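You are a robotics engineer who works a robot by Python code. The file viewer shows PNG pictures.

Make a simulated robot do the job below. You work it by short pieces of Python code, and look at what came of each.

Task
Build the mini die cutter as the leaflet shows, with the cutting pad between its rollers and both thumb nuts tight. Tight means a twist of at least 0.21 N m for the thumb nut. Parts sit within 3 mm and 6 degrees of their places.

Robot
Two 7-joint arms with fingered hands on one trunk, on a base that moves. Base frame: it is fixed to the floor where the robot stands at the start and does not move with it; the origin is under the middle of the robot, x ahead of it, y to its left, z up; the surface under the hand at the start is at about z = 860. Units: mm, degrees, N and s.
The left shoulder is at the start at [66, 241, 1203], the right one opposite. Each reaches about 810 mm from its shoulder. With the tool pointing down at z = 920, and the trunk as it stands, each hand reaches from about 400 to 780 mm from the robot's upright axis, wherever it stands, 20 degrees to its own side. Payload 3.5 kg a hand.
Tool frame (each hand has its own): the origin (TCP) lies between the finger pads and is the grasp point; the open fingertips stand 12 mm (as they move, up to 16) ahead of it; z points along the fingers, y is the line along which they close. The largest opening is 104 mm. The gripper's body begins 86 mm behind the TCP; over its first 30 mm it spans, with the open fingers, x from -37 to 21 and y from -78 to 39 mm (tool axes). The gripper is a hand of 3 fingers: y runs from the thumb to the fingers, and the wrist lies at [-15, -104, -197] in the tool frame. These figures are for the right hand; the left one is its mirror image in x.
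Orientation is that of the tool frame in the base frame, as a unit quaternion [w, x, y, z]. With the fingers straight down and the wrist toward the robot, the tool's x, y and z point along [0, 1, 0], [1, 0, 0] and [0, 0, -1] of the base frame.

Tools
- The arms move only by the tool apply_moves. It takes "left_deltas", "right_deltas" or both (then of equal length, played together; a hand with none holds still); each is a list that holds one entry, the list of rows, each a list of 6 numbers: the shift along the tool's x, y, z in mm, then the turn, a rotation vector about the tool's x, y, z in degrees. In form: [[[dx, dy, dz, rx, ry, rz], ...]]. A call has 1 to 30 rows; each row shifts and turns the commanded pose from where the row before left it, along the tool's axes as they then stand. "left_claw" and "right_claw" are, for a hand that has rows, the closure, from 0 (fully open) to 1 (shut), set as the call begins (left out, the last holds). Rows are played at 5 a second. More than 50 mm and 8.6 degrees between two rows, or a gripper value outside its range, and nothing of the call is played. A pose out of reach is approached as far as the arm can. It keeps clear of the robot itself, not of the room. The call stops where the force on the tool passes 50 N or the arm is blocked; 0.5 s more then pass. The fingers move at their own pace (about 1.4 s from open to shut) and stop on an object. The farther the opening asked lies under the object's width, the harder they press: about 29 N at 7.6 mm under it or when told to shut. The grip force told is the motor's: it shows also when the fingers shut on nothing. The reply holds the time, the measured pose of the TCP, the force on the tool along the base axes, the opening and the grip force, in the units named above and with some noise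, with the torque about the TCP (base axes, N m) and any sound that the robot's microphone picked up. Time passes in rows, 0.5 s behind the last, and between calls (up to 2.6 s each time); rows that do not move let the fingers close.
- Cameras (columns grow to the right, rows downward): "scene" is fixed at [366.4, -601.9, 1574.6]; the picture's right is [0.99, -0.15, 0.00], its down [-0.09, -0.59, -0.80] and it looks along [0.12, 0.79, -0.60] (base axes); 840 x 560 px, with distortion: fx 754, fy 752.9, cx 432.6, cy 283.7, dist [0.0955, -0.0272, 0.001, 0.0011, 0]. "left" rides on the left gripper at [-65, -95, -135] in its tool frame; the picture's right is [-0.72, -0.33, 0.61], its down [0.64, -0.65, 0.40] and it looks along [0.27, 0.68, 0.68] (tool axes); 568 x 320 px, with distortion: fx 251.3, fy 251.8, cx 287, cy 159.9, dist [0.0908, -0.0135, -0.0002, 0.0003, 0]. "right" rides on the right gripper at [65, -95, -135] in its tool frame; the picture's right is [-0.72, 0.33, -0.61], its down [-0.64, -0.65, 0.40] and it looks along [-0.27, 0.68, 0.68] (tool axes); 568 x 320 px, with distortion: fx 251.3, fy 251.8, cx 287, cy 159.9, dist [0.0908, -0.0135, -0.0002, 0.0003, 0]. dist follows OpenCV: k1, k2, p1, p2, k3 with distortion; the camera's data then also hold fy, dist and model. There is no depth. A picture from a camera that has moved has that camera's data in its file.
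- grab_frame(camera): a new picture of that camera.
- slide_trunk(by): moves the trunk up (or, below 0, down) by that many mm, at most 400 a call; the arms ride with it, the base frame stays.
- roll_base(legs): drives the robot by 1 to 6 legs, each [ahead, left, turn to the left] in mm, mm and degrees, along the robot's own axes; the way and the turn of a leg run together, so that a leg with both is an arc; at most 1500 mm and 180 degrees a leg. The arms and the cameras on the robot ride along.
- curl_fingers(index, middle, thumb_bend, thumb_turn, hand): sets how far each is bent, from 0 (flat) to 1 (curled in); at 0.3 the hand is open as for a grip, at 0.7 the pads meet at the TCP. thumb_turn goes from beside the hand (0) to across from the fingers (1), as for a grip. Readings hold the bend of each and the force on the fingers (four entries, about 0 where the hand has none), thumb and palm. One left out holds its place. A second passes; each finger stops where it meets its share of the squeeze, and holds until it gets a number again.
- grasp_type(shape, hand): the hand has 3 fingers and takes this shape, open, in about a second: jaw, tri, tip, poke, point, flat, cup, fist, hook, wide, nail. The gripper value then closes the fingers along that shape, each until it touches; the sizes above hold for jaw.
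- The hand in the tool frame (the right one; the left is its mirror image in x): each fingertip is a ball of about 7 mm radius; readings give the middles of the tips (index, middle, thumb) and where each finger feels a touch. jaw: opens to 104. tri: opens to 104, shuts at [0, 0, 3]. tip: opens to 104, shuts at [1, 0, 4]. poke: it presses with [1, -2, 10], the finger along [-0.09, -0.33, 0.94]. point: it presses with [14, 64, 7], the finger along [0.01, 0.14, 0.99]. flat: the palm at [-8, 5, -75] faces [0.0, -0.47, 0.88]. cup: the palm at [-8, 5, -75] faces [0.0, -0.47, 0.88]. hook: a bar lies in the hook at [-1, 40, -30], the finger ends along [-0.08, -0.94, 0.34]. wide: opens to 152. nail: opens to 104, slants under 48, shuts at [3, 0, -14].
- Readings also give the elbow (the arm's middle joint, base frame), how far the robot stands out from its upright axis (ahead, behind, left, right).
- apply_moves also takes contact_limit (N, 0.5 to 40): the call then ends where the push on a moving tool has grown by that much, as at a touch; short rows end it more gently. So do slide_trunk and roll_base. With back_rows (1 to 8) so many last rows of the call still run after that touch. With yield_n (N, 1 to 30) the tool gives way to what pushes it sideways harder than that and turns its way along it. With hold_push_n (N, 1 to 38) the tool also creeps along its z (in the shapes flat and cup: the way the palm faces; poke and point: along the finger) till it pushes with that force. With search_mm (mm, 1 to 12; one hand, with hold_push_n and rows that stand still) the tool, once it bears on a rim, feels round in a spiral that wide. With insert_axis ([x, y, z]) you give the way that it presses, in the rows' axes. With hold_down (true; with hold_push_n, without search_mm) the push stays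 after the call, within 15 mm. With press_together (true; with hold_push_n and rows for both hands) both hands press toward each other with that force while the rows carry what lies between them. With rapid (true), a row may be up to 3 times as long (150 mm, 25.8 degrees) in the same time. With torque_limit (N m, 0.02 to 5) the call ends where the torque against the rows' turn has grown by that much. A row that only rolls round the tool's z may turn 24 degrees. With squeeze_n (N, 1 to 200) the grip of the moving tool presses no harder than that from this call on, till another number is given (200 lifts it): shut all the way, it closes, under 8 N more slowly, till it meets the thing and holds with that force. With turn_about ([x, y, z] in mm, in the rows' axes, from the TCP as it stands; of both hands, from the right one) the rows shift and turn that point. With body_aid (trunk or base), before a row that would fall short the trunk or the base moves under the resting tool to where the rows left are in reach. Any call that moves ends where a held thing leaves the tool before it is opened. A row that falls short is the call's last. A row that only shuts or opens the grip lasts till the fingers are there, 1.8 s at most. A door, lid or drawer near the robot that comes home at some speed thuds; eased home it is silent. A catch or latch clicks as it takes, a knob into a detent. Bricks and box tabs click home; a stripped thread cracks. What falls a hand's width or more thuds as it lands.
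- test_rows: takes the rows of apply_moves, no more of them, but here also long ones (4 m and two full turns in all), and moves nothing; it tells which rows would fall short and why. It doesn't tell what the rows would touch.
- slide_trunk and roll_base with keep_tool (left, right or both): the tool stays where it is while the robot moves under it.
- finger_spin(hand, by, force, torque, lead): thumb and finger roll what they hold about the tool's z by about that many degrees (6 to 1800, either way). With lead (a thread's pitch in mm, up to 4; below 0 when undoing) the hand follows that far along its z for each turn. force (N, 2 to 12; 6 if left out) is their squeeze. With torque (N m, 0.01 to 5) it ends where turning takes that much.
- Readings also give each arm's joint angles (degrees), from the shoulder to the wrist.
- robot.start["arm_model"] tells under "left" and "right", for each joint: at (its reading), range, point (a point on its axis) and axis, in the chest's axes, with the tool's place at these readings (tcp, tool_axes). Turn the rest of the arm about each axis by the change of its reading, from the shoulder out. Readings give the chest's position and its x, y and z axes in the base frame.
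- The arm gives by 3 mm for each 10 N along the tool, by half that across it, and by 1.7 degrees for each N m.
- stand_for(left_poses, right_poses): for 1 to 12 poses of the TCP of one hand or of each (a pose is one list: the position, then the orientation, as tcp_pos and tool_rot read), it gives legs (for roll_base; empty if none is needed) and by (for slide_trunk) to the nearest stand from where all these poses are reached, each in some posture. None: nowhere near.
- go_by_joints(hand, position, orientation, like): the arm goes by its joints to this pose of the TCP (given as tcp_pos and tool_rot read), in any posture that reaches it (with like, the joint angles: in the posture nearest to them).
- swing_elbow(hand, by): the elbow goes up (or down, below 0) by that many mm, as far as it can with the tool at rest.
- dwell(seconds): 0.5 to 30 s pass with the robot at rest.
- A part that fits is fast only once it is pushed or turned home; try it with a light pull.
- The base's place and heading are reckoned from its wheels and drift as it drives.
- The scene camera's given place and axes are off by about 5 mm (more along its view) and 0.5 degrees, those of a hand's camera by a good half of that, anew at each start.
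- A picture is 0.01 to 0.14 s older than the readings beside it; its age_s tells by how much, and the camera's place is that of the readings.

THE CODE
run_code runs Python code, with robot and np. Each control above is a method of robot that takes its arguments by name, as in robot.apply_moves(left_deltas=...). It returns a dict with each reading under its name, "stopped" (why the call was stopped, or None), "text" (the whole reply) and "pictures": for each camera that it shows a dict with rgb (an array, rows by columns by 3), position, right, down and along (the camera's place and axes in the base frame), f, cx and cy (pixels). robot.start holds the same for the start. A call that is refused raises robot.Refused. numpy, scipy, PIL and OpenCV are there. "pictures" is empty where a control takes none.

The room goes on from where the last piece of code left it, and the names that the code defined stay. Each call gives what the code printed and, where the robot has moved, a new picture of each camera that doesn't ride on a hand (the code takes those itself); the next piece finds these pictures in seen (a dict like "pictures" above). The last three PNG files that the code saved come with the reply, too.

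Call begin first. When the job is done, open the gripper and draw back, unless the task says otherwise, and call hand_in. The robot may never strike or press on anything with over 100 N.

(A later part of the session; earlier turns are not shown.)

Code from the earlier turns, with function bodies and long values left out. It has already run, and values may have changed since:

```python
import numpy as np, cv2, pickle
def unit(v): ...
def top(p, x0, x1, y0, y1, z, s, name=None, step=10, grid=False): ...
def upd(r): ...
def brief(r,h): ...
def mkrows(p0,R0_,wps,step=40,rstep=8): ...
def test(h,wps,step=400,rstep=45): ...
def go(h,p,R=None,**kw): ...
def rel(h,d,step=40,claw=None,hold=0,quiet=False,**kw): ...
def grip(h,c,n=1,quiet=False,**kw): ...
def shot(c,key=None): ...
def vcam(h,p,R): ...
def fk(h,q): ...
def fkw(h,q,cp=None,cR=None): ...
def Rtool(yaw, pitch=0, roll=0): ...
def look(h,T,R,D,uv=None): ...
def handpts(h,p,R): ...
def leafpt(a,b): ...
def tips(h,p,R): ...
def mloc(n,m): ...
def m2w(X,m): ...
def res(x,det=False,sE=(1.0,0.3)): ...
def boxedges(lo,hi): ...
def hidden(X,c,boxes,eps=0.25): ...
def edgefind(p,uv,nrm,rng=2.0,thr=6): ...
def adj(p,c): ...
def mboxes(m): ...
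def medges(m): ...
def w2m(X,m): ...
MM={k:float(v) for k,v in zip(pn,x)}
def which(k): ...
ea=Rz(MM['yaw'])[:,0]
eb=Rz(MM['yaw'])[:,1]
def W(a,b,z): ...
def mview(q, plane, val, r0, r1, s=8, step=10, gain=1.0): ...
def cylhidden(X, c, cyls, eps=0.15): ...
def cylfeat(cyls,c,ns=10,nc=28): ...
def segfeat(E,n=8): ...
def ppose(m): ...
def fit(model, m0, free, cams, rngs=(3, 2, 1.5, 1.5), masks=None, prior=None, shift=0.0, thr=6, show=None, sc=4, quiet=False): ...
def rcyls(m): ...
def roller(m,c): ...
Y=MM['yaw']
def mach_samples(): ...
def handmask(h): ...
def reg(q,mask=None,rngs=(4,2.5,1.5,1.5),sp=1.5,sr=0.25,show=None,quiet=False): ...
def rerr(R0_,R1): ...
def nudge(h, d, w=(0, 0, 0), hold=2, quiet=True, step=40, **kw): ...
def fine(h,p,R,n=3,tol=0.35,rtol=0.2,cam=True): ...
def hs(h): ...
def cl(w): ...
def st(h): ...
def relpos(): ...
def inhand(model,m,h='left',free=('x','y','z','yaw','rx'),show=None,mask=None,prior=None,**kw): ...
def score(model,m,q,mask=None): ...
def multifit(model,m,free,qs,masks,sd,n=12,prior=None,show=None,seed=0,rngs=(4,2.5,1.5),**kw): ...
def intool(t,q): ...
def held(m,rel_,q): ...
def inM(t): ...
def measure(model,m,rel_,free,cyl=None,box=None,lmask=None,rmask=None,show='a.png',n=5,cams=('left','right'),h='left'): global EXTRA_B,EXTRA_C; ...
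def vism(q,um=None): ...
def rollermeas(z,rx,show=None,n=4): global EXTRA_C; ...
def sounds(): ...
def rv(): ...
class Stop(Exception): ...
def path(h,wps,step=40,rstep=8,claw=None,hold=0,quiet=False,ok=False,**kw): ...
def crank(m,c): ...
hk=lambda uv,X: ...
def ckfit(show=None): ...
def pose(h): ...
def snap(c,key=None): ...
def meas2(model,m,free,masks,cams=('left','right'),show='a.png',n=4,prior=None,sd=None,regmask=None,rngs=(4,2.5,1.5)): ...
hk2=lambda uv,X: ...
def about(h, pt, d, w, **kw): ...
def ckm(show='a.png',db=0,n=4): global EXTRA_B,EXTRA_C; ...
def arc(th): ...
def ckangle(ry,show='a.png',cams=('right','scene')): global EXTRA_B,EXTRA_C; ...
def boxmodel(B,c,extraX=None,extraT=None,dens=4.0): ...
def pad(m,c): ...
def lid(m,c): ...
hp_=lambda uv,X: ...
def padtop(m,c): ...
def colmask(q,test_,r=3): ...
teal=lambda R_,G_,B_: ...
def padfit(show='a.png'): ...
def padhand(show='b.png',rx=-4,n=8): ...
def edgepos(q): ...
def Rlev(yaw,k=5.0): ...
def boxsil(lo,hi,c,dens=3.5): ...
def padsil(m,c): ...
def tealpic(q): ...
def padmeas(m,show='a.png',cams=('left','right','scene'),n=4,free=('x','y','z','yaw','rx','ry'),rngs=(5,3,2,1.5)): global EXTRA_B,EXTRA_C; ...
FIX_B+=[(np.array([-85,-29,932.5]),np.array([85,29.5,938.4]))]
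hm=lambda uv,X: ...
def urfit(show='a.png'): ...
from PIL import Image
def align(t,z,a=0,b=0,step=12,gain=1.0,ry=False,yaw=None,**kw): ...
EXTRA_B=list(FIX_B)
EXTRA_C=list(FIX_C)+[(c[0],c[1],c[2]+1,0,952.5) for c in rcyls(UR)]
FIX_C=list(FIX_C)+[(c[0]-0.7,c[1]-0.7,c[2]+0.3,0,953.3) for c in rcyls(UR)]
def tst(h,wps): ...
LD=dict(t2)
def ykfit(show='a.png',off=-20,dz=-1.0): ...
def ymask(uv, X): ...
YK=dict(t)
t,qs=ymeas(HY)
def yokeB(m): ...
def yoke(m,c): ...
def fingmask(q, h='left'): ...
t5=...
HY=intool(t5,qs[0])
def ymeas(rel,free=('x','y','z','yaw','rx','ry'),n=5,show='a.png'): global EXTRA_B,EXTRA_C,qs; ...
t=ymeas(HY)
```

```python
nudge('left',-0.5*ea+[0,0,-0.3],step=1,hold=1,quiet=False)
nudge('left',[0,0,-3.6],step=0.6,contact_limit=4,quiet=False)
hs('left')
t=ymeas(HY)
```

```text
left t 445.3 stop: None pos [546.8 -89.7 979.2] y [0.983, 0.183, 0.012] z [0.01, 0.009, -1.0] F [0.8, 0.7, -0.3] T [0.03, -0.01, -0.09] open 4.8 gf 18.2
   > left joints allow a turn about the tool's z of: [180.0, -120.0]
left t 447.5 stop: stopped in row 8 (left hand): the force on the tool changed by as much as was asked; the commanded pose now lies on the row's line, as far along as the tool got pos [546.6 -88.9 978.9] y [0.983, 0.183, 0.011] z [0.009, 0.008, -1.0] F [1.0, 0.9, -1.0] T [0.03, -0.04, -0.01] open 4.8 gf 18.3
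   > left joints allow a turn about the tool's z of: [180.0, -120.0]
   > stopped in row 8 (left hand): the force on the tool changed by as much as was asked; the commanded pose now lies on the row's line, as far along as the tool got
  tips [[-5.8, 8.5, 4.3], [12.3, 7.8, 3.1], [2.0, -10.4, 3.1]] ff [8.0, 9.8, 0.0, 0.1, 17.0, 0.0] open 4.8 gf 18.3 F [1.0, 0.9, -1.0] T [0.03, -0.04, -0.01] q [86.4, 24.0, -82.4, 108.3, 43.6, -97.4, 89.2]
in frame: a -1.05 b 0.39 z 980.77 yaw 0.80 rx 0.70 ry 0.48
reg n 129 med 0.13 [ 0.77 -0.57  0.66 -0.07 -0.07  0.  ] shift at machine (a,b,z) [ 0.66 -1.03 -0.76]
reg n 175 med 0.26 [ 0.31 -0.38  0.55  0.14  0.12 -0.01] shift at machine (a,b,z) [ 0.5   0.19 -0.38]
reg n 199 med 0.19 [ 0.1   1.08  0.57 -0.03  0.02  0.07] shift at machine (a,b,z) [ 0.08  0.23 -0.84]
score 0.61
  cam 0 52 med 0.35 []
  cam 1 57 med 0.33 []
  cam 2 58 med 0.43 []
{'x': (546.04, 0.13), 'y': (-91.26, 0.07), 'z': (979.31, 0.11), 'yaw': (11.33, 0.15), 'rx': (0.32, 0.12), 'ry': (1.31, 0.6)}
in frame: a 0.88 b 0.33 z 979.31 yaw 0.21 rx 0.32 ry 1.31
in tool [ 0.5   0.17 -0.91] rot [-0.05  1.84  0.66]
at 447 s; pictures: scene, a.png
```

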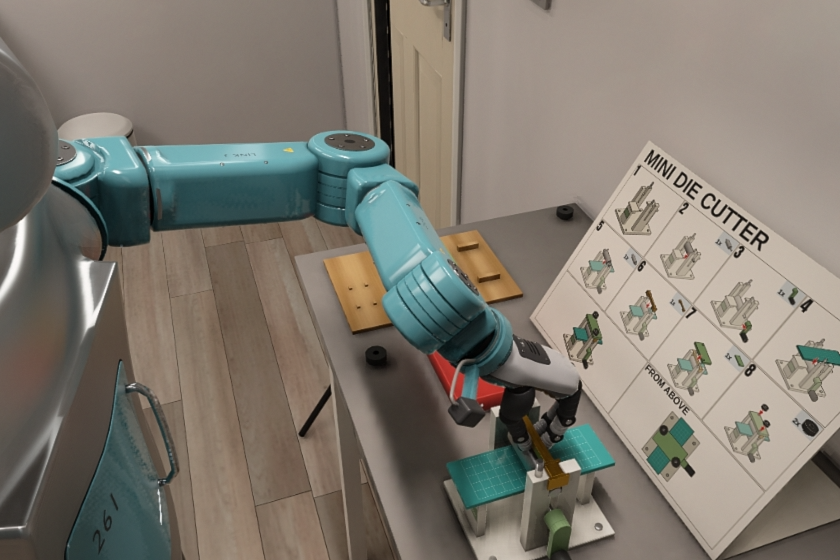

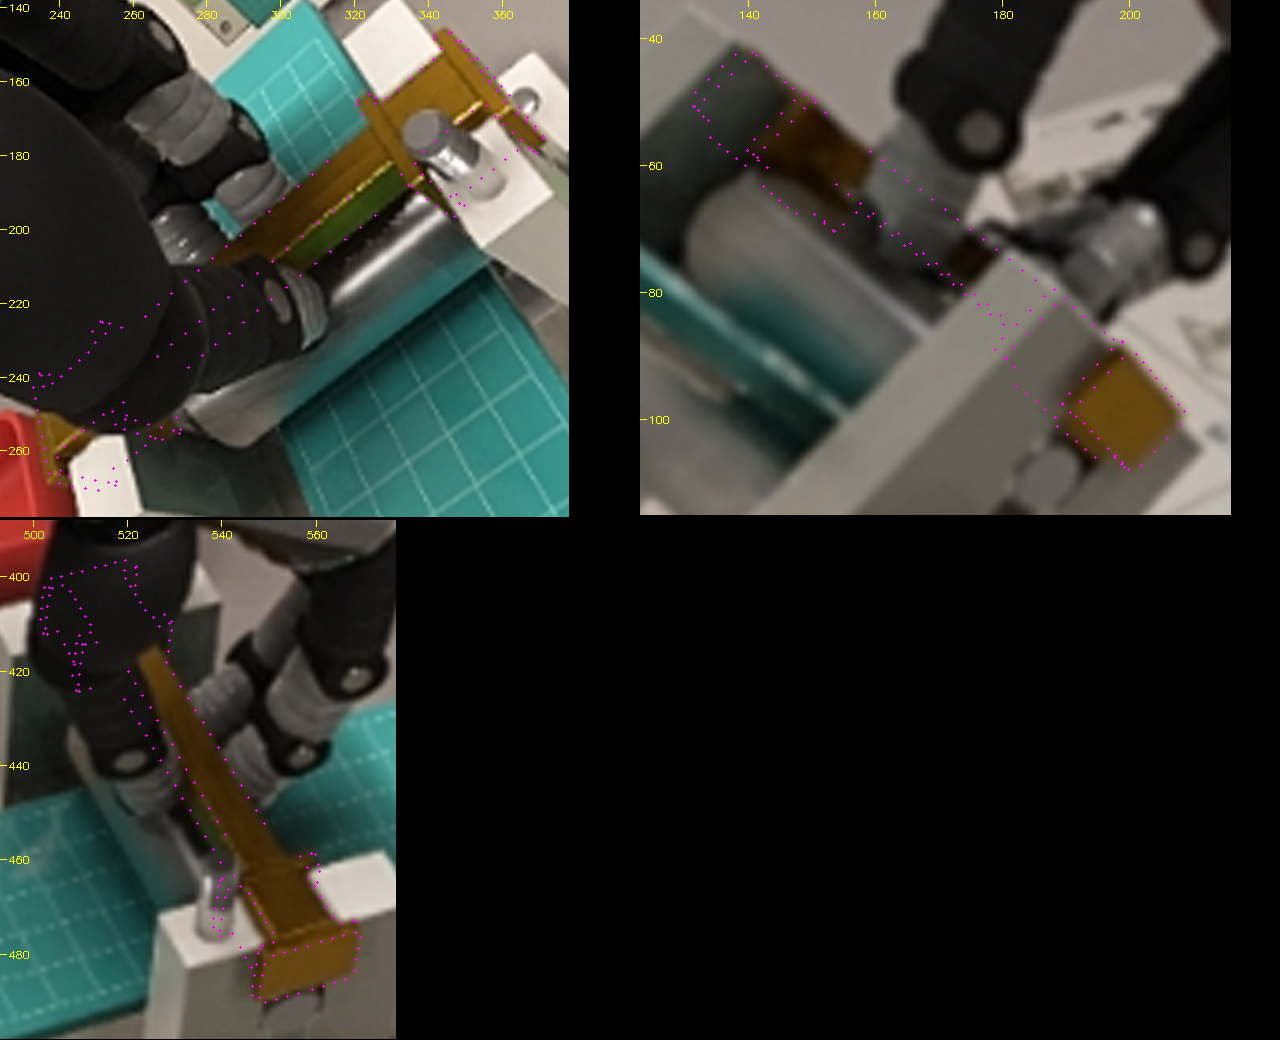

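```python
grip('left',cl(20),2)
nudge('left',[0,0,65],step=8,hold=1,contact_limit=4,quiet=False)
m=dict(t)
o=inM(m); EXTRA_C=list(FIX_C); EXTRA_B=list(FIX_B)+[(np.array(l,float)+o-0.7,np.array(h,float)+o+0.7) for l,h in yokeB(YK)]
t,qs=meas2(yoke,m,['x','y','z','yaw','rx'],{'left':handmask('left')},cams=('left','right','scene'),rngs=(3,2,1.5))
Image.fromarray(qs[0]['rgb']).resize((1136,640),Image.BICUBIC).save('c.png')
```

```text
left t 448.8 stop: None pos [546.7 -88.9 978.9] y [0.983, 0.186, 0.011] z [0.009, 0.008, -1.0] F [0.1, 0.3, -0.5] T [0.0, 0.01, 0.01] open 19.0 gf 0.0
   > left joints allow a turn about the tool's z of: [180.0, -120.0]
left t 451.8 stop: None pos [ 547.8  -89.7 1042.6] y [0.983, 0.186, 0.011] z [0.009, 0.008, -1.0] F [-0.6, 0.0, 0.2] T [-0.01, -0.02, -0.02] open 19.4 gf 0.0
   > left joints allow a turn about the tool's z of: [170.0, -120.0]
in frame: a 0.88 b 0.33 z 979.31 yaw 0.21 rx 0.32 ry 1.31
reg n 158 med 0.09 [ 0.32 -0.11 -0.37 -0.04 -0.04  0.02] shift at machine (a,b,z) [-0.23 -0.63  0.05]
reg n 173 med 0.24 [ 2.86 -1.2  -2.06  0.24  0.21  0.04] shift at machine (a,b,z) [-1.73 -2.05  0.65]
reg n 216 med 0.19 [ 0.08  0.65  0.83 -0.    0.01  0.05] shift at machine (a,b,z) [ 0.18  0.33 -0.93]
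score 0.59
  cam 0 89 med 0.51 []
  cam 1 91 med 0.28 []
  cam 2 121 med 0.54 []
{'x': (544.88, 0.07), 'y': (-92.36, 0.07), 'z': (978.12, 0.07), 'yaw': (11.7, 0.11), 'rx': (-0.41, 0.1)}
in frame: a -0.48 b -0.52 z 978.12 yaw 0.58 rx -0.41 ry 1.31
at 452 s; pictures: scene, a.png, c.png
```

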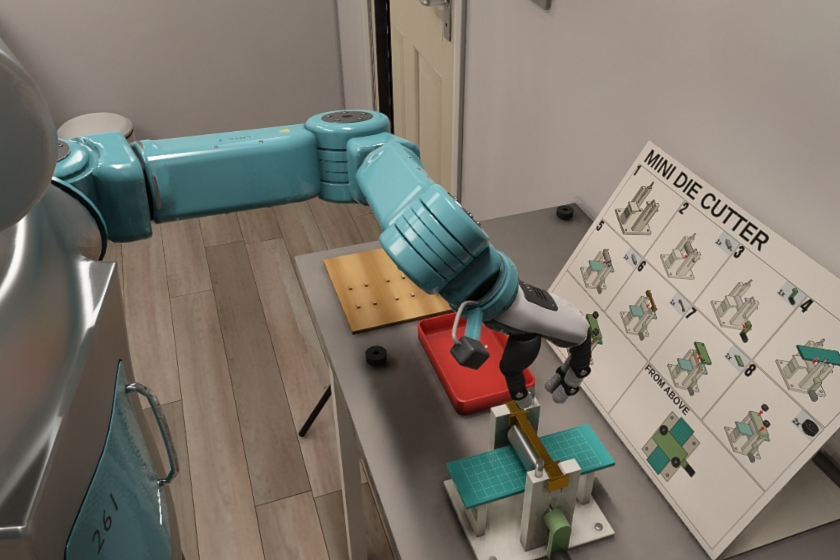

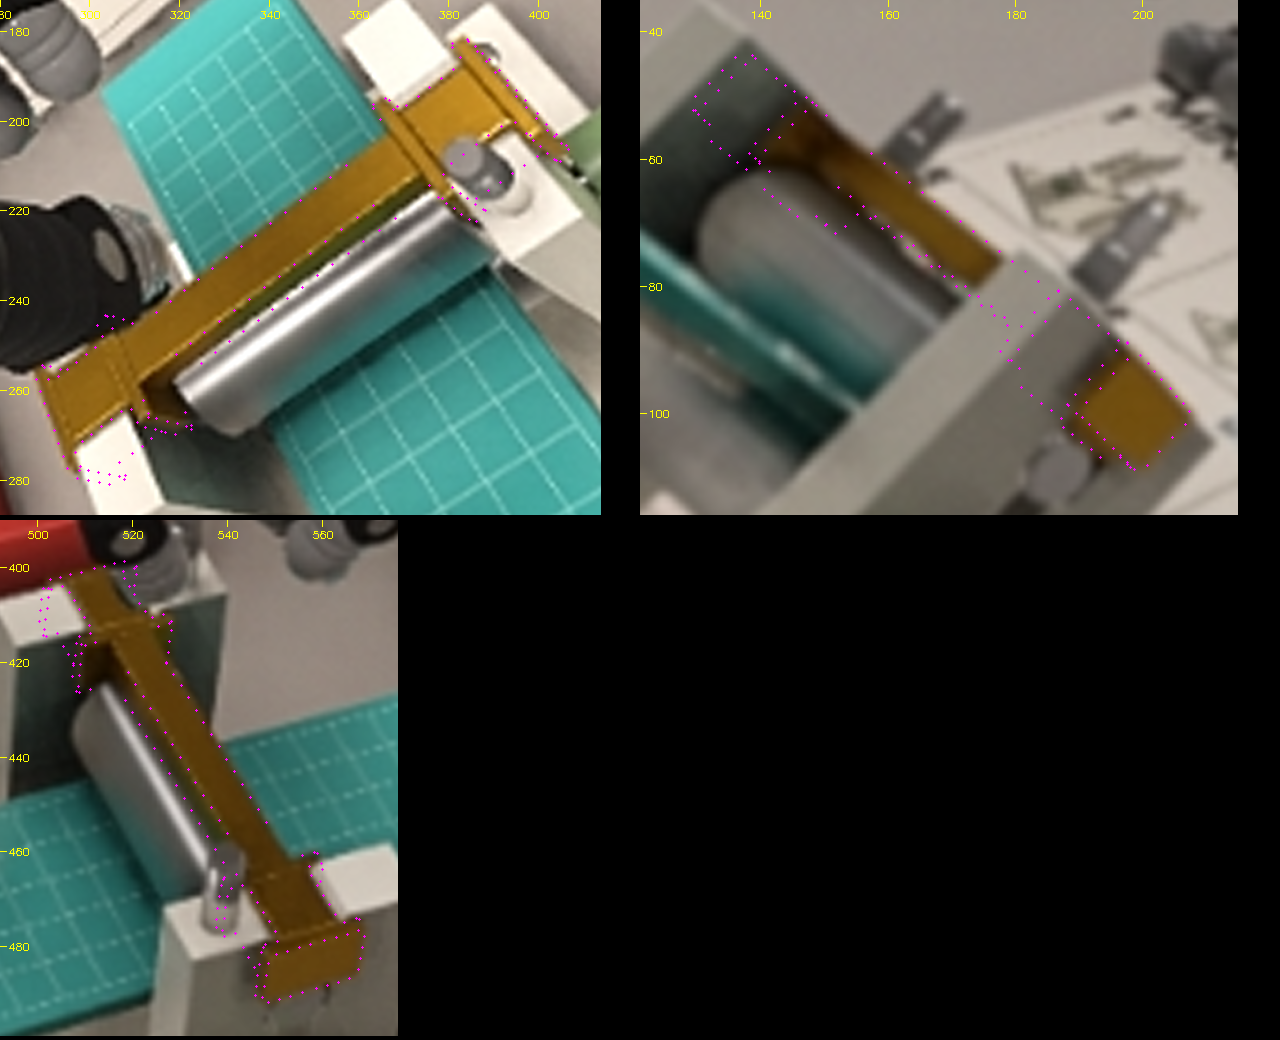

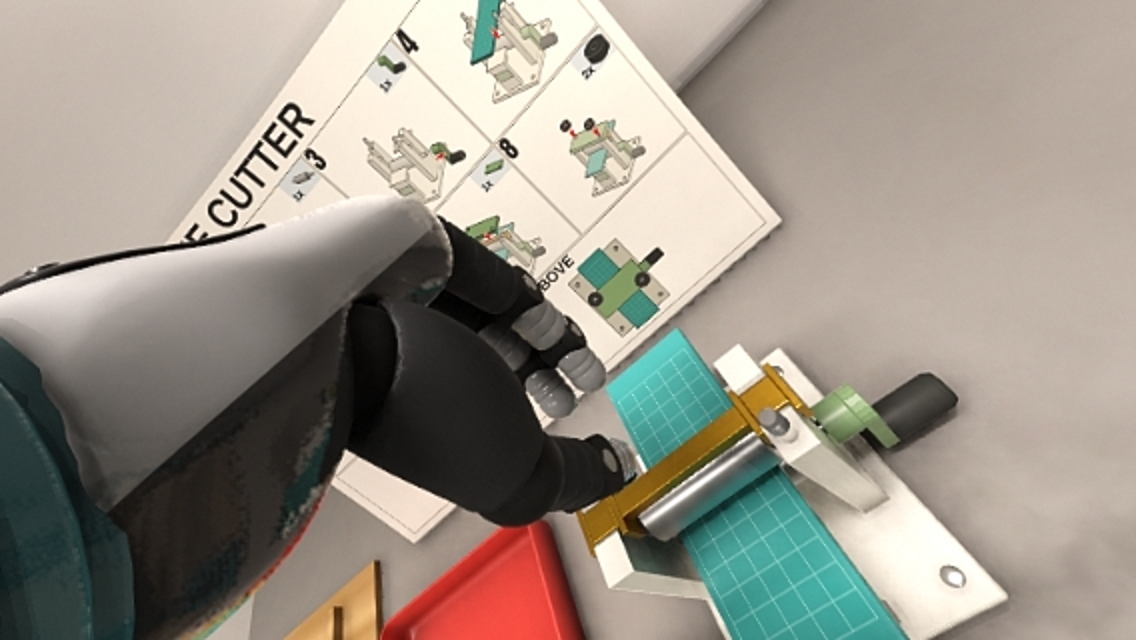

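```python
FIX_B=list(FIX_B)+[(np.array(l,float)+[0,0,978.3]-0.6,np.array(h,float)+[0,0,978.3]+[0.6,0.6,0.1]) for l,h in yokeB(YK)]
qs_=snap('scene')
Rl=Rtool(12.5,0); pl=np.array([513,358,885.5])
wps=[(W(-20,60,1050),Rtool(Y,0)),(np.array([500,250,1020.]),Rl),(pl+[0,0,70],Rl)]
if tst('left',wps+[(pl,Rl)]):
    path('left',wps,step=35,rstep=6,hold=2,claw=cl(68))
hs('left')
q=snap('left'); qs_=snap('scene'); hl=handmask('left')
t=multifit(lid,dict(LD,x=513),['x','y','z','yaw'],[q,qs_],[hl,None],dict(x=1.5,y=1.5,z=.5,yaw=1),n=8,prior=dict(x=4,y=4,z=1,yaw=5),show='a.png')
Image.fromarray(q['rgb']).resize((1136,640),Image.BICUBIC).save('c.png')
```

```text
every row is in reach
left fingertips at the last pose, as now bent (base frame): [[532.0, 357.0, 881.0], [528.0, 373.0, 881.0], [496.0, 355.0, 882.0]]
left t 455.4 stop: None pos [514.  358.9 954.4] y [0.977, 0.215, 0.005] z [0.004, 0.005, -1.0] F [0.3, 0.4, -0.6] T [0.01, 0.0, 0.03] open 67.6 gf 0.0
   > left joints allow a turn about the tool's z of: [100.0, -160.0]
  tips [[-6.3, 41.4, 4.6], [11.0, 41.1, 3.9], [0.4, -42.1, 3.4]] ff [0.0, 0.0, 0.0, 0.0, 0.1, 0.0] open 67.6 gf 0.0 F [0.3, 0.4, -0.6] T [0.01, 0.0, 0.03] q [73.8, 88.2, -75.2, 100.1, 68.2, -48.8, 33.1]
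score 0.79
  cam 0 82 med 0.35 []
  cam 1 122 med 0.26 []
{'x': (512.24, 0.09), 'y': (359.68, 0.08), 'z': (885.45, 0.13), 'yaw': (11.03, 0.11)}
at 455 s; pictures: scene, a.png, c.png
```

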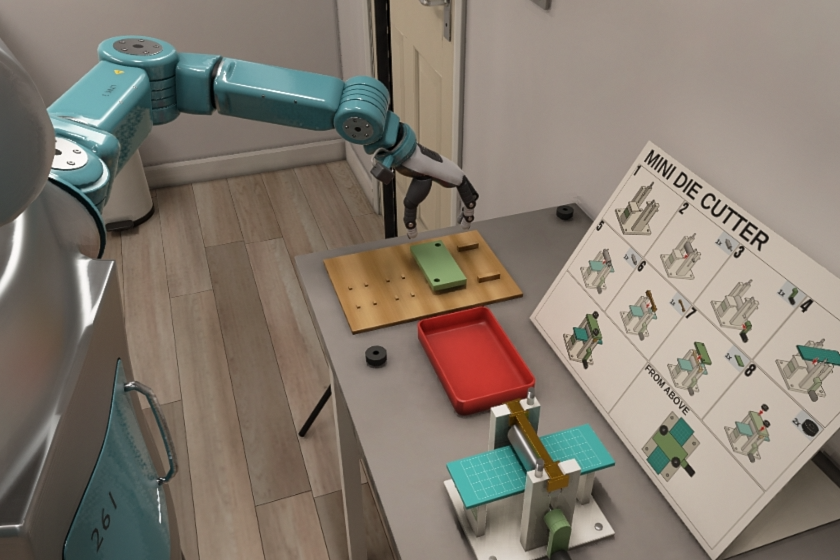

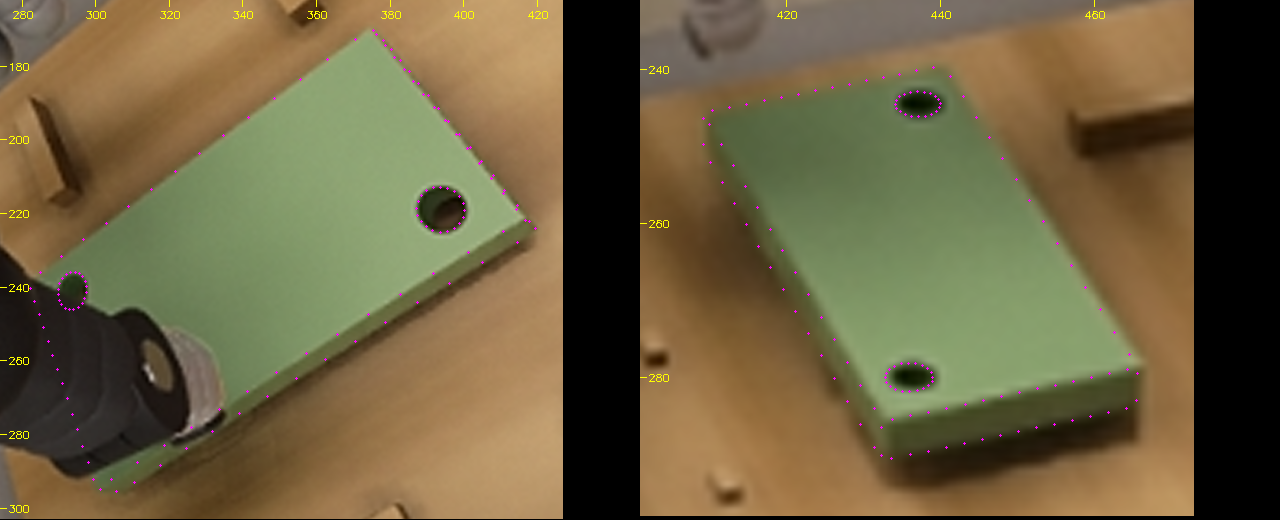

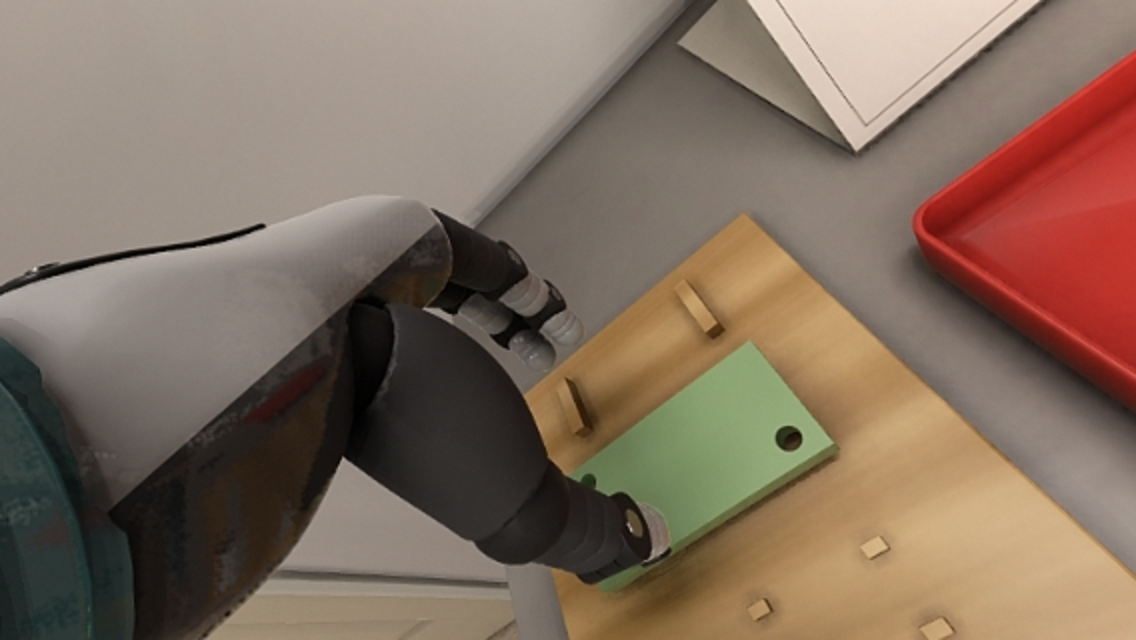

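```python
LD=dict(t,z=886.3)
def ldfit(show='a.png',dz=-1.2):
    q=snap('left'); t=fit(lid,LD,['x','y','z','yaw'],[q],masks=[handmask('left')],prior=dict(z=0.7,yaw=0.7),rngs=(5,3,2,1.5),show=show)
    o,R=ppose(t); d=o+R@np.array([0,-0.5,dz])-q['tcp']; w=rerr(q['R'],Rtool(t['yaw'],0)); print('score',round(score(lid,t,q,handmask('left')),2),d,w); return d,w,q,t
d,w,q,t=ldfit()
nudge('left',d+[0,0,18],w,step=12,contact_limit=3,quiet=False)
d,w,q,t=ldfit('b.png')
nudge('left',[d[0],d[1],d[2]+4],w*0.5,step=4,contact_limit=3,quiet=False)
d,w,q,t=ldfit('c.png')
```

```text
cam 0 82 med 0.14 []
{'x': (511.7, 0.17), 'y': (359.58, 0.1), 'z': (886.02, 0.47), 'yaw': (11.38, 0.11)}
score 0.89 [ -1.42   1.57 -70.3 ] [-0.17 -0.02 -1.11]
left t 458.0 stop: None pos [511.6 359.9 903.1] y [0.98, 0.197, -0.002] z [-0.001, -0.007, -1.0] F [-0.2, 0.8, -0.4] T [0.02, 0.01, 0.0] open 67.6 gf 0.0
   > left joints allow a turn about the tool's z of: [90.0, -160.0]
  cam 0 70 med 0.24 []
{'x': (513.25, 0.28), 'y': (358.93, 0.11), 'z': (887.06, 0.56), 'yaw': (11.51, 0.14)}
score 0.9 [  0.92   0.33 -17.91] [0.45 0.   0.07]
left t 459.4 stop: None pos [513.4 361.3 890.9] y [0.98, 0.198, 0.002] z [0.001, 0.002, -1.0] F [0.2, -0.3, -0.5] T [0.02, -0.02, 0.0] open 67.6 gf 0.0
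   > left joints allow a turn about the tool's z of: [10.0, -150.0]
  cam 0 67 med 0.27 []
{'x': (513.45, 0.33), 'y': (359.02, 0.13), 'z': (887.46, 0.63), 'yaw': (11.51, 0.15)}
score 0.86 [-0.02 -0.66 -5.6 ] [-0.1   0.15  0.07]
at 459 s; pictures: scene, a.png, b.png, c.png
```

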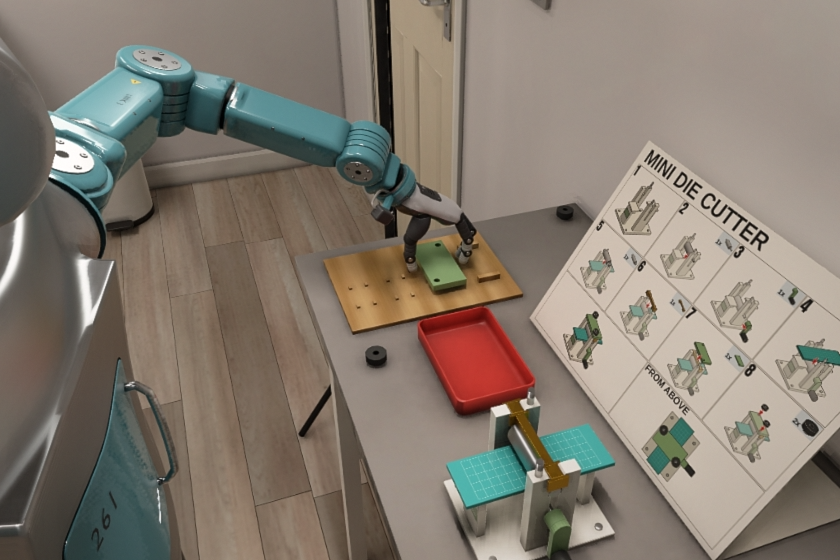

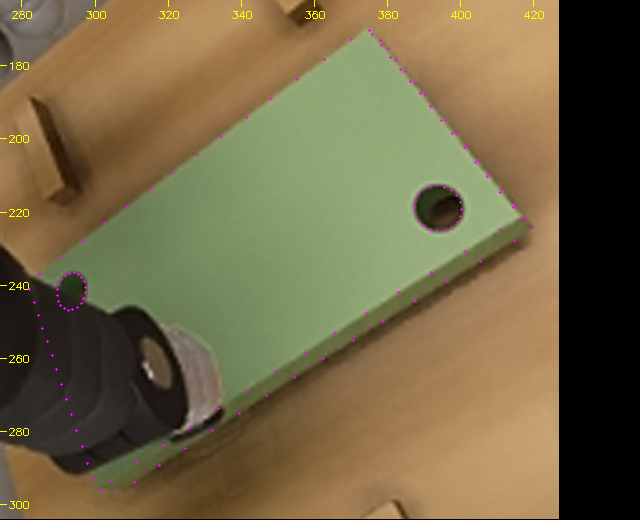

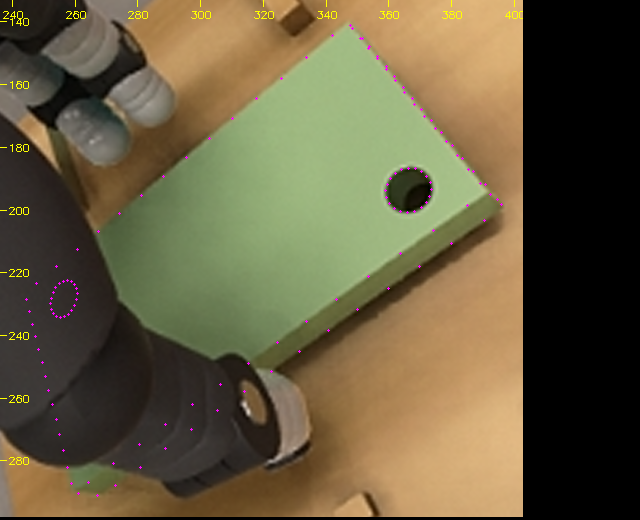

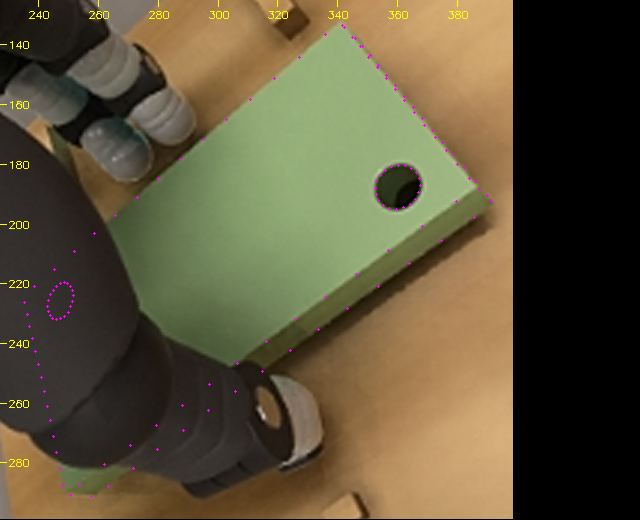

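```python
nudge('left',[0,-0.5,-5.6],step=3,contact_limit=3,quiet=False)
d,w,q,t=ldfit('c.png')
grip('left',1.0,2,squeeze_n=18)
hs('left')
nudge('left',[0,0,25],step=5,hold=2,quiet=False)
hs('left')
q=snap('left'); qs_=snap('scene'); hl=handmask('left')
t=multifit(lid,dict(LD,z=912),['x','y','z','yaw','rx','ry'],[q,qs_],[hl,None],dict(x=1.5,y=1.5,z=1,yaw=1,rx=2,ry=2),n=12,prior=dict(x=4,y=4,z=4,yaw=5,rx=5,ry=5),show='a.png')
HL=intool(t,q)
```

```text
left t 460.4 stop: None pos [513.7 359.6 886. ] y [0.98, 0.198, 0.002] z [0.001, 0.002, -1.0] F [-0.4, -0.8, 0.3] T [0.03, -0.02, -0.01] open 67.6 gf 0.2
   > left joints allow a turn about the tool's z of: [10.0, -150.0]
  cam 0 64 med 0.28 []
{'x': (513.0, 0.3), 'y': (360.06, 0.12), 'z': (886.5, 0.5), 'yaw': (11.64, 0.17)}
score 0.83 [0.23 0.47 0.62] [-0.04  0.08  0.16]
left t 461.8 stop: None pos [513.7 359.7 886.1] y [0.98, 0.198, 0.002] z [0.001, 0.002, -1.0] F [-0.3, 1.1, 0.1] T [-0.01, 0.01, 0.02] open 47.6 gf 18.1
   > left joints allow a turn about the tool's z of: [10.0, -150.0]
  tips [[-5.6, 30.4, 3.3], [11.5, 31.6, 4.4], [0.1, -32.3, 2.6]] ff [10.2, 5.9, 0.1, 0.0, 16.1, 0.1] open 47.6 gf 18.1 F [-0.3, 1.1, 0.1] T [-0.01, 0.01, 0.02] q [66.3, 84.9, -79.5, 95.7, 62.3, -37.4, 37.0]
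left t 463.3 stop: None pos [513.8 359.9 909.7] y [0.98, 0.198, 0.002] z [0.001, 0.002, -1.0] F [-0.2, 0.4, -0.4] T [0.02, 0.0, 0.01] open 46.8 gf 18.7
   > left joints allow a turn about the tool's z of: [100.0, -160.0]
  tips [[-5.7, 30.1, 3.9], [11.5, 31.6, 4.4], [0.1, -32.3, 2.6]] ff [10.9, 6.5, 0.0, 0.1, 17.6, 0.0] open 46.8 gf 18.7 F [-0.2, 0.4, -0.4] T [0.02, 0.0, 0.01] q [68.1, 86.4, -77.3, 97.5, 64.9, -41.0, 34.9]
score 0.81
  cam 0 64 med 0.28 []
  cam 1 111 med 0.15 []
{'x': (512.59, 0.1), 'y': (359.53, 0.07), 'z': (910.72, 0.14), 'yaw': (12.04, 0.11), 'rx': (0.11, 0.14), 'ry': (0.34, 0.32)}
in tool [ 0.85 -0.29 -1.06] rot [0.03 0.44 0.62]
at 463 s; pictures: scene, c.png, a.png
```

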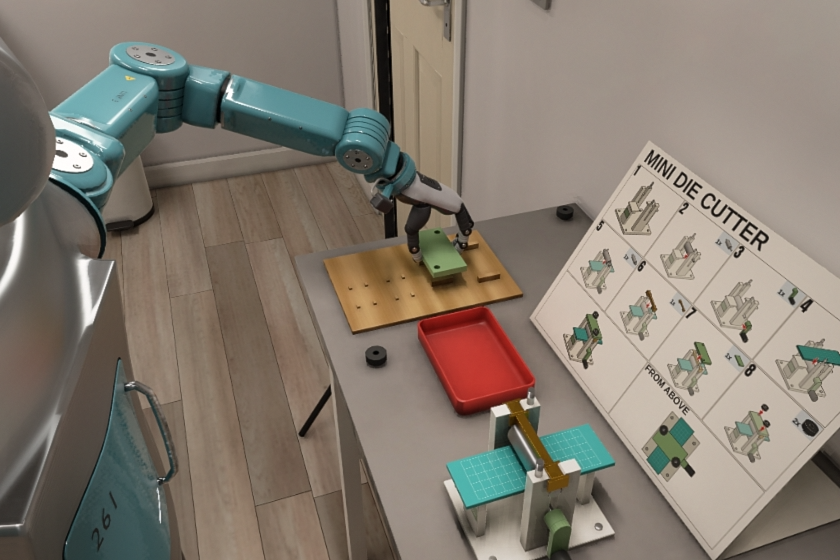

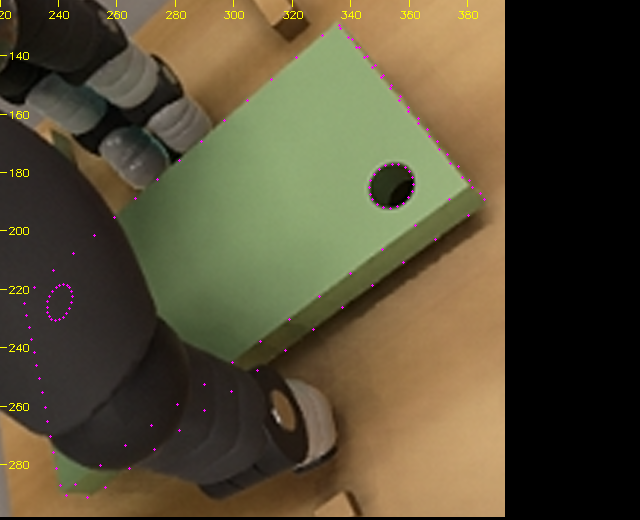

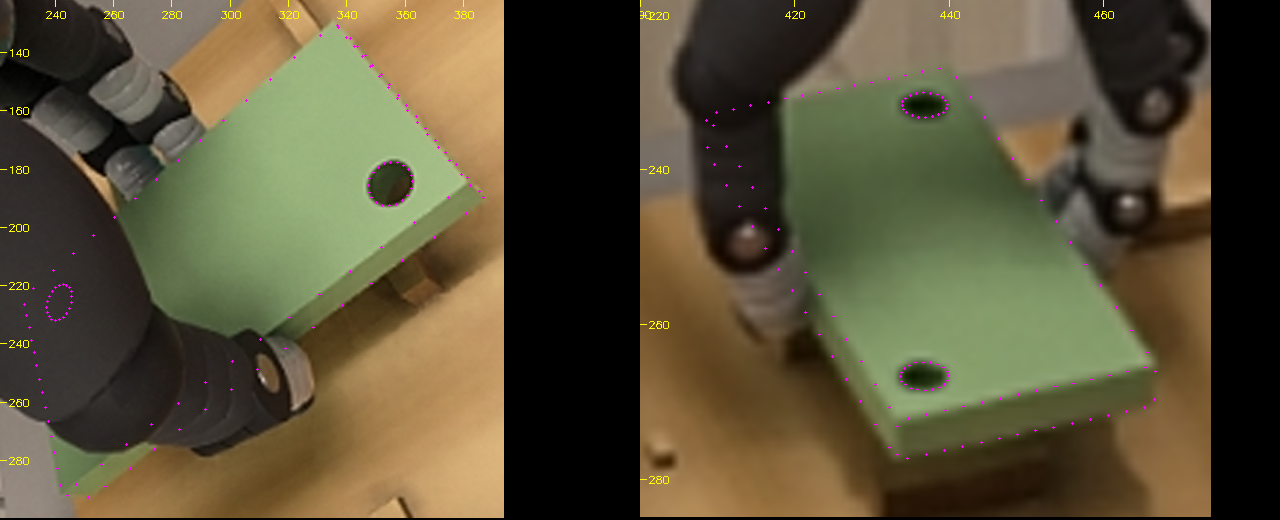

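```python
print(MM)
def stud(m,c):
    # local frame: origin at the stud's top centre
    r=m['r']; a=np.linspace(0,2*np.pi,16,endpoint=False)
    X=[np.stack([r*np.cos(a),r*np.sin(a),0*a],1)]; T=[np.stack([-np.sin(a),np.cos(a),0*a],1)]
    vis=[np.ones(16,bool) if c[2]>0 else (np.cos(a)*c[0]+np.sin(a)*c[1]>0)]
    u=unit(np.array([-c[1],c[0],0.]))
    for s in(-1,1):
        zz=np.linspace(-1.5,-m['h'],7); X.append(s*r*u+np.outer(zz,[0,0,1])); T.append(np.tile([0,0,1.],(7,1))); vis.append(np.ones(7,bool))
    return np.vstack(X),np.vstack(T),np.concatenate(vis)
qsy=qs
STUD=[]
for i,s in enumerate((-1,1)):
    p=W(s*17,s*45,999); m=dict(x=p[0],y=p[1],z=999.,yaw=0,rx=0,ry=0,r=4.,h=11)
    qq=[qsy[0],qsy[1],reg(snap('scene'),None)] if s<0 else [qsy[1],reg(snap('scene'),None)]
    t_=fit(stud,m,['x','y','z','r'],qq,prior=dict(x=2,y=2,z=2,r=0.3),rngs=(2.5,2,1.5,1.2),show='ab'[i]+'.png'); print(w2m([t_['x'],t_['y'],t_['z']],MM)); STUD.append(t_)
```

```text
{'x0': 545.2443917896547, 'y0': -91.75377071409832, 'yaw': 11.117330671196417, 'zb': 865.110150109295, 'Ba': 76.19483460980213, 'Bb': 62.12751969321095, 'zt': 932.2860970574377, 'ta0': 31.2098867384749, 'ta1': 72.18298192847058, 'tb': 23.90941633749515, 'zu': 978.5259878777192, 'ua0': 7.41831061169704, 'ua1': 25.95521539813223, 'ub0': 38.108540984214414, 'ub1': 52.22678282112115, 'sa': 16.92396427191751, 'sb': 45.09258360149532, 'zs': 999.1637280334675}
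reg n 220 med 0.18 [0.18 0.38 0.39 0.01 0.02 0.03] shift at machine (a,b,z) [ 0.03  0.07 -0.58]
  cam 0 28 med 0.16 []
  cam 1 22 med 0.22 []
  cam 2 28 med 0.2 []
{'x': (537.28, 0.09), 'y': (-139.54, 0.09), 'z': (998.64, 0.16), 'r': (3.83, 0.05)}
[-17.02 -45.36 998.64]
reg n 220 med 0.18 [0.19 0.36 0.37 0.01 0.02 0.04] shift at machine (a,b,z) [ 0.02  0.05 -0.56]
  cam 0 21 med 0.06 []
  cam 1 28 med 0.18 []
{'x': (553.48, 0.14), 'y': (-44.26, 0.27), 'z': (998.74, 0.21), 'r': (3.62, 0.08)}
[ 17.24  45.02 998.74]
at 463 s; pictures: a.png, b.png
```

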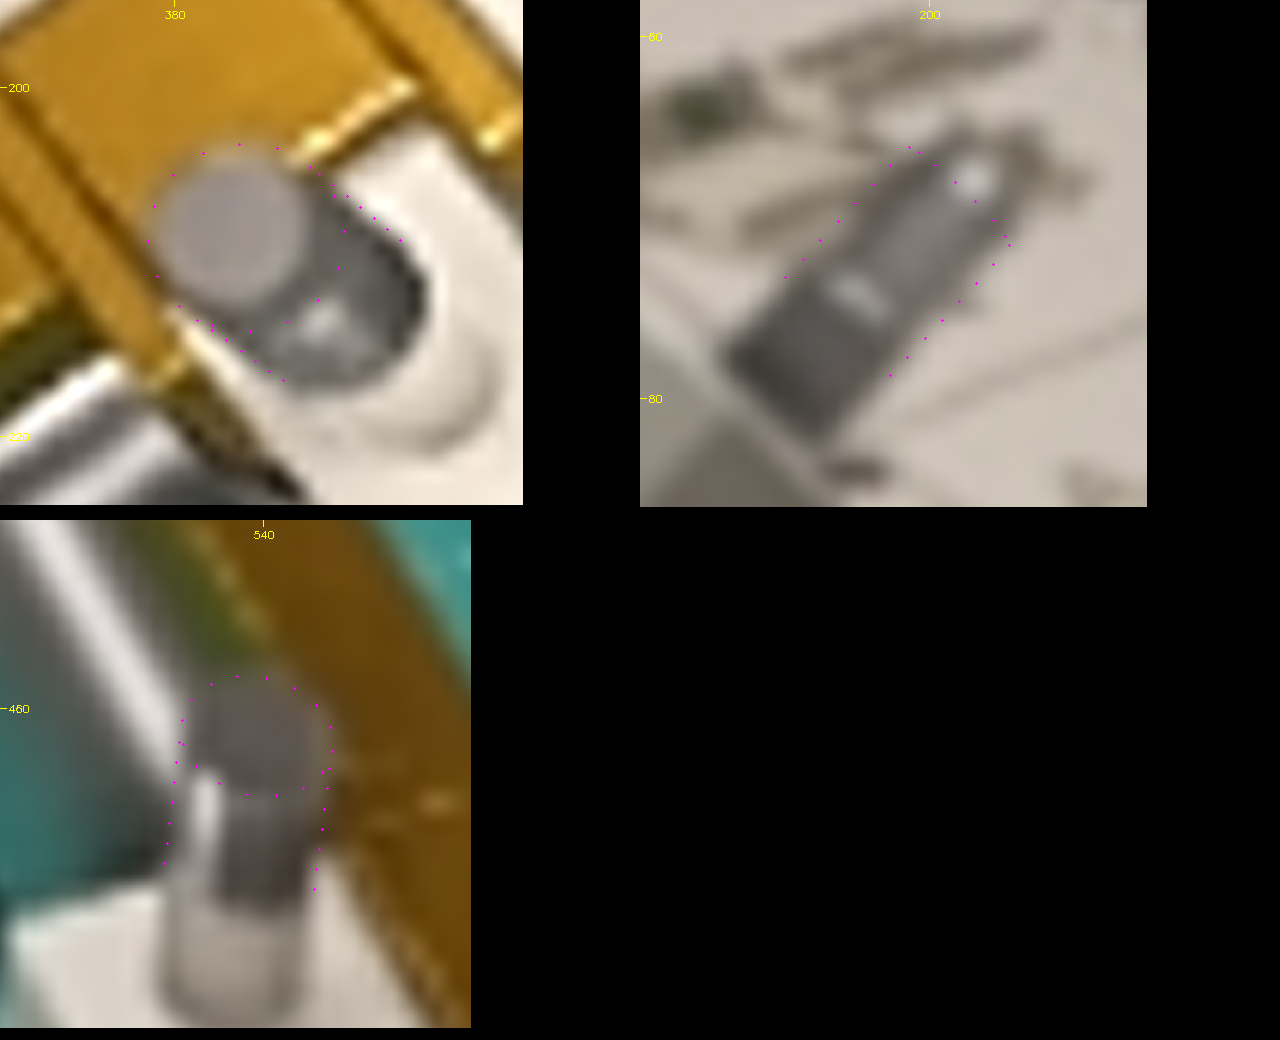

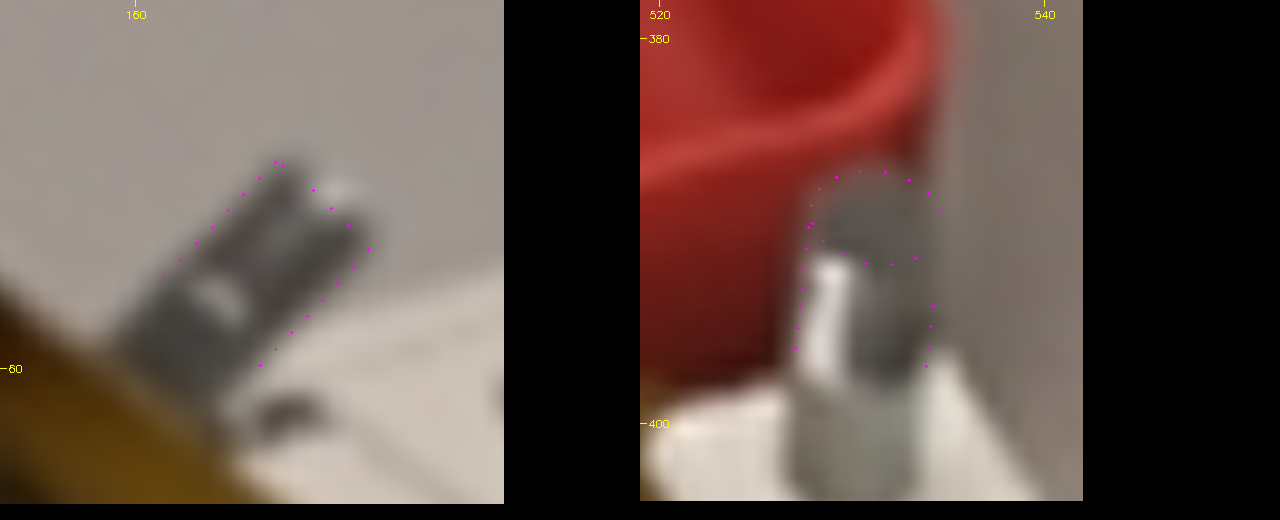

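```python
p0,Rn=pose('left')
wps=[(p0+[0,0,100],Rn),(np.array([505,200,1045.]),Rtool(Y-0.6,0)),(W(0,0,1045),Rtool(Y-0.6,0)),(W(0,0,1024),Rtool(Y-0.6,0))]
if tst('left',wps):
    path('left',wps,step=30,rstep=6,hold=2)
def lidmask(q):
    p,R=qs[0]['tcp'],qs[0]['R']
    def f(uv,X):
        L=(X-p)@R; c=(q['position']-p)@R
        B=[(np.array(l,float),np.array(hh,float)) for l,hh in [((-16,27.2,-12),(21,52,12)),((-17,33,-80),(22,70,-5)),((-10,-45,-15),(10,-27.2,12)),((-17,-60,-90),(17,-25,-12))]]
        return ~hidden(L,c,B)
    return f
def lmeas(rel,free=('x','y','z','yaw','rx','ry'),n=5,show='a.png'):
    global EXTRA_B,EXTRA_C,qs
    ql=snap('left'); m=held(LD,rel,ql); o=inM(m)
    EXTRA_C=list(FIX_C); EXTRA_B=list(FIX_B)+[(o+[-28.5,-58.5,-11],o+[28.5,58.5,1])]
    qs=[reg(ql,handmask('left')),reg(snap('right'),handmask('right')),reg(snap('scene'),None)]
    ms=[vism(qs[0],handmask('left')),vism(qs[1],lidmask(qs[1])),vism(qs[2],lidmask(qs[2]))]
    t=multifit(lid,m,list(free),qs,ms,dict(x=.8,y=.8,z=.8,yaw=.7,rx=.7,ry=1),n=n,prior=dict(x=2,y=2,z=2,yaw=2,rx=2,ry=2),show=show,rngs=(3,2,1.5,1.2)); inM(t); intool(t,qs[0]); return t
t=lmeas(HL)
```

```text
every row is in reach
left fingertips at the last pose, as now bent (base frame): [[574.0, -90.0, 1020.0], [572.0, -73.0, 1020.0], [511.0, -96.0, 1021.0]]
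left t 468.1 stop: None pos [ 544.5  -91.2 1025.5] y [0.983, 0.182, 0.004] z [0.005, -0.004, -1.0] F [0.4, -0.6, -0.6] T [-0.03, -0.02, -0.02] open 46.5 gf 17.6
   > left joints allow a turn about the tool's z of: [170.0, -130.0]
in frame: a 0.33 b 0.67 z 1025.42 yaw 0.06 rx -0.32 ry 0.29
reg n 130 med 0.14 [ 2.09  0.17 -1.74 -0.11  0.07 -0.08] shift at machine (a,b,z) [-1.54 -1.79  0.12]
reg n 172 med 0.25 [ 2.46 -1.02 -1.75  0.2   0.18  0.03] shift at machine (a,b,z) [-1.48 -1.73  0.58]
reg n 190 med 0.22 [-0.17  0.33  0.35  0.01  0.01  0.08] shift at machine (a,b,z) [-0.06  0.09 -0.48]
score 0.79
  cam 0 61 med 0.32 []
  cam 1 78 med 0.21 []
  cam 2 96 med 0.21 []
{'x': (543.99, 0.07), 'y': (-92.86, 0.05), 'z': (1026.85, 0.06), 'yaw': (9.78, 0.09), 'rx': (-0.75, 0.07), 'ry': (0.01, 0.15)}
in frame: a -1.44 b -0.85 z 1026.85 yaw -1.34 rx -0.75 ry 0.01
in tool [-0.69 -2.04 -2.49] rot [-0.4   0.17 -0.78]
at 468 s; pictures: scene, a.png
```

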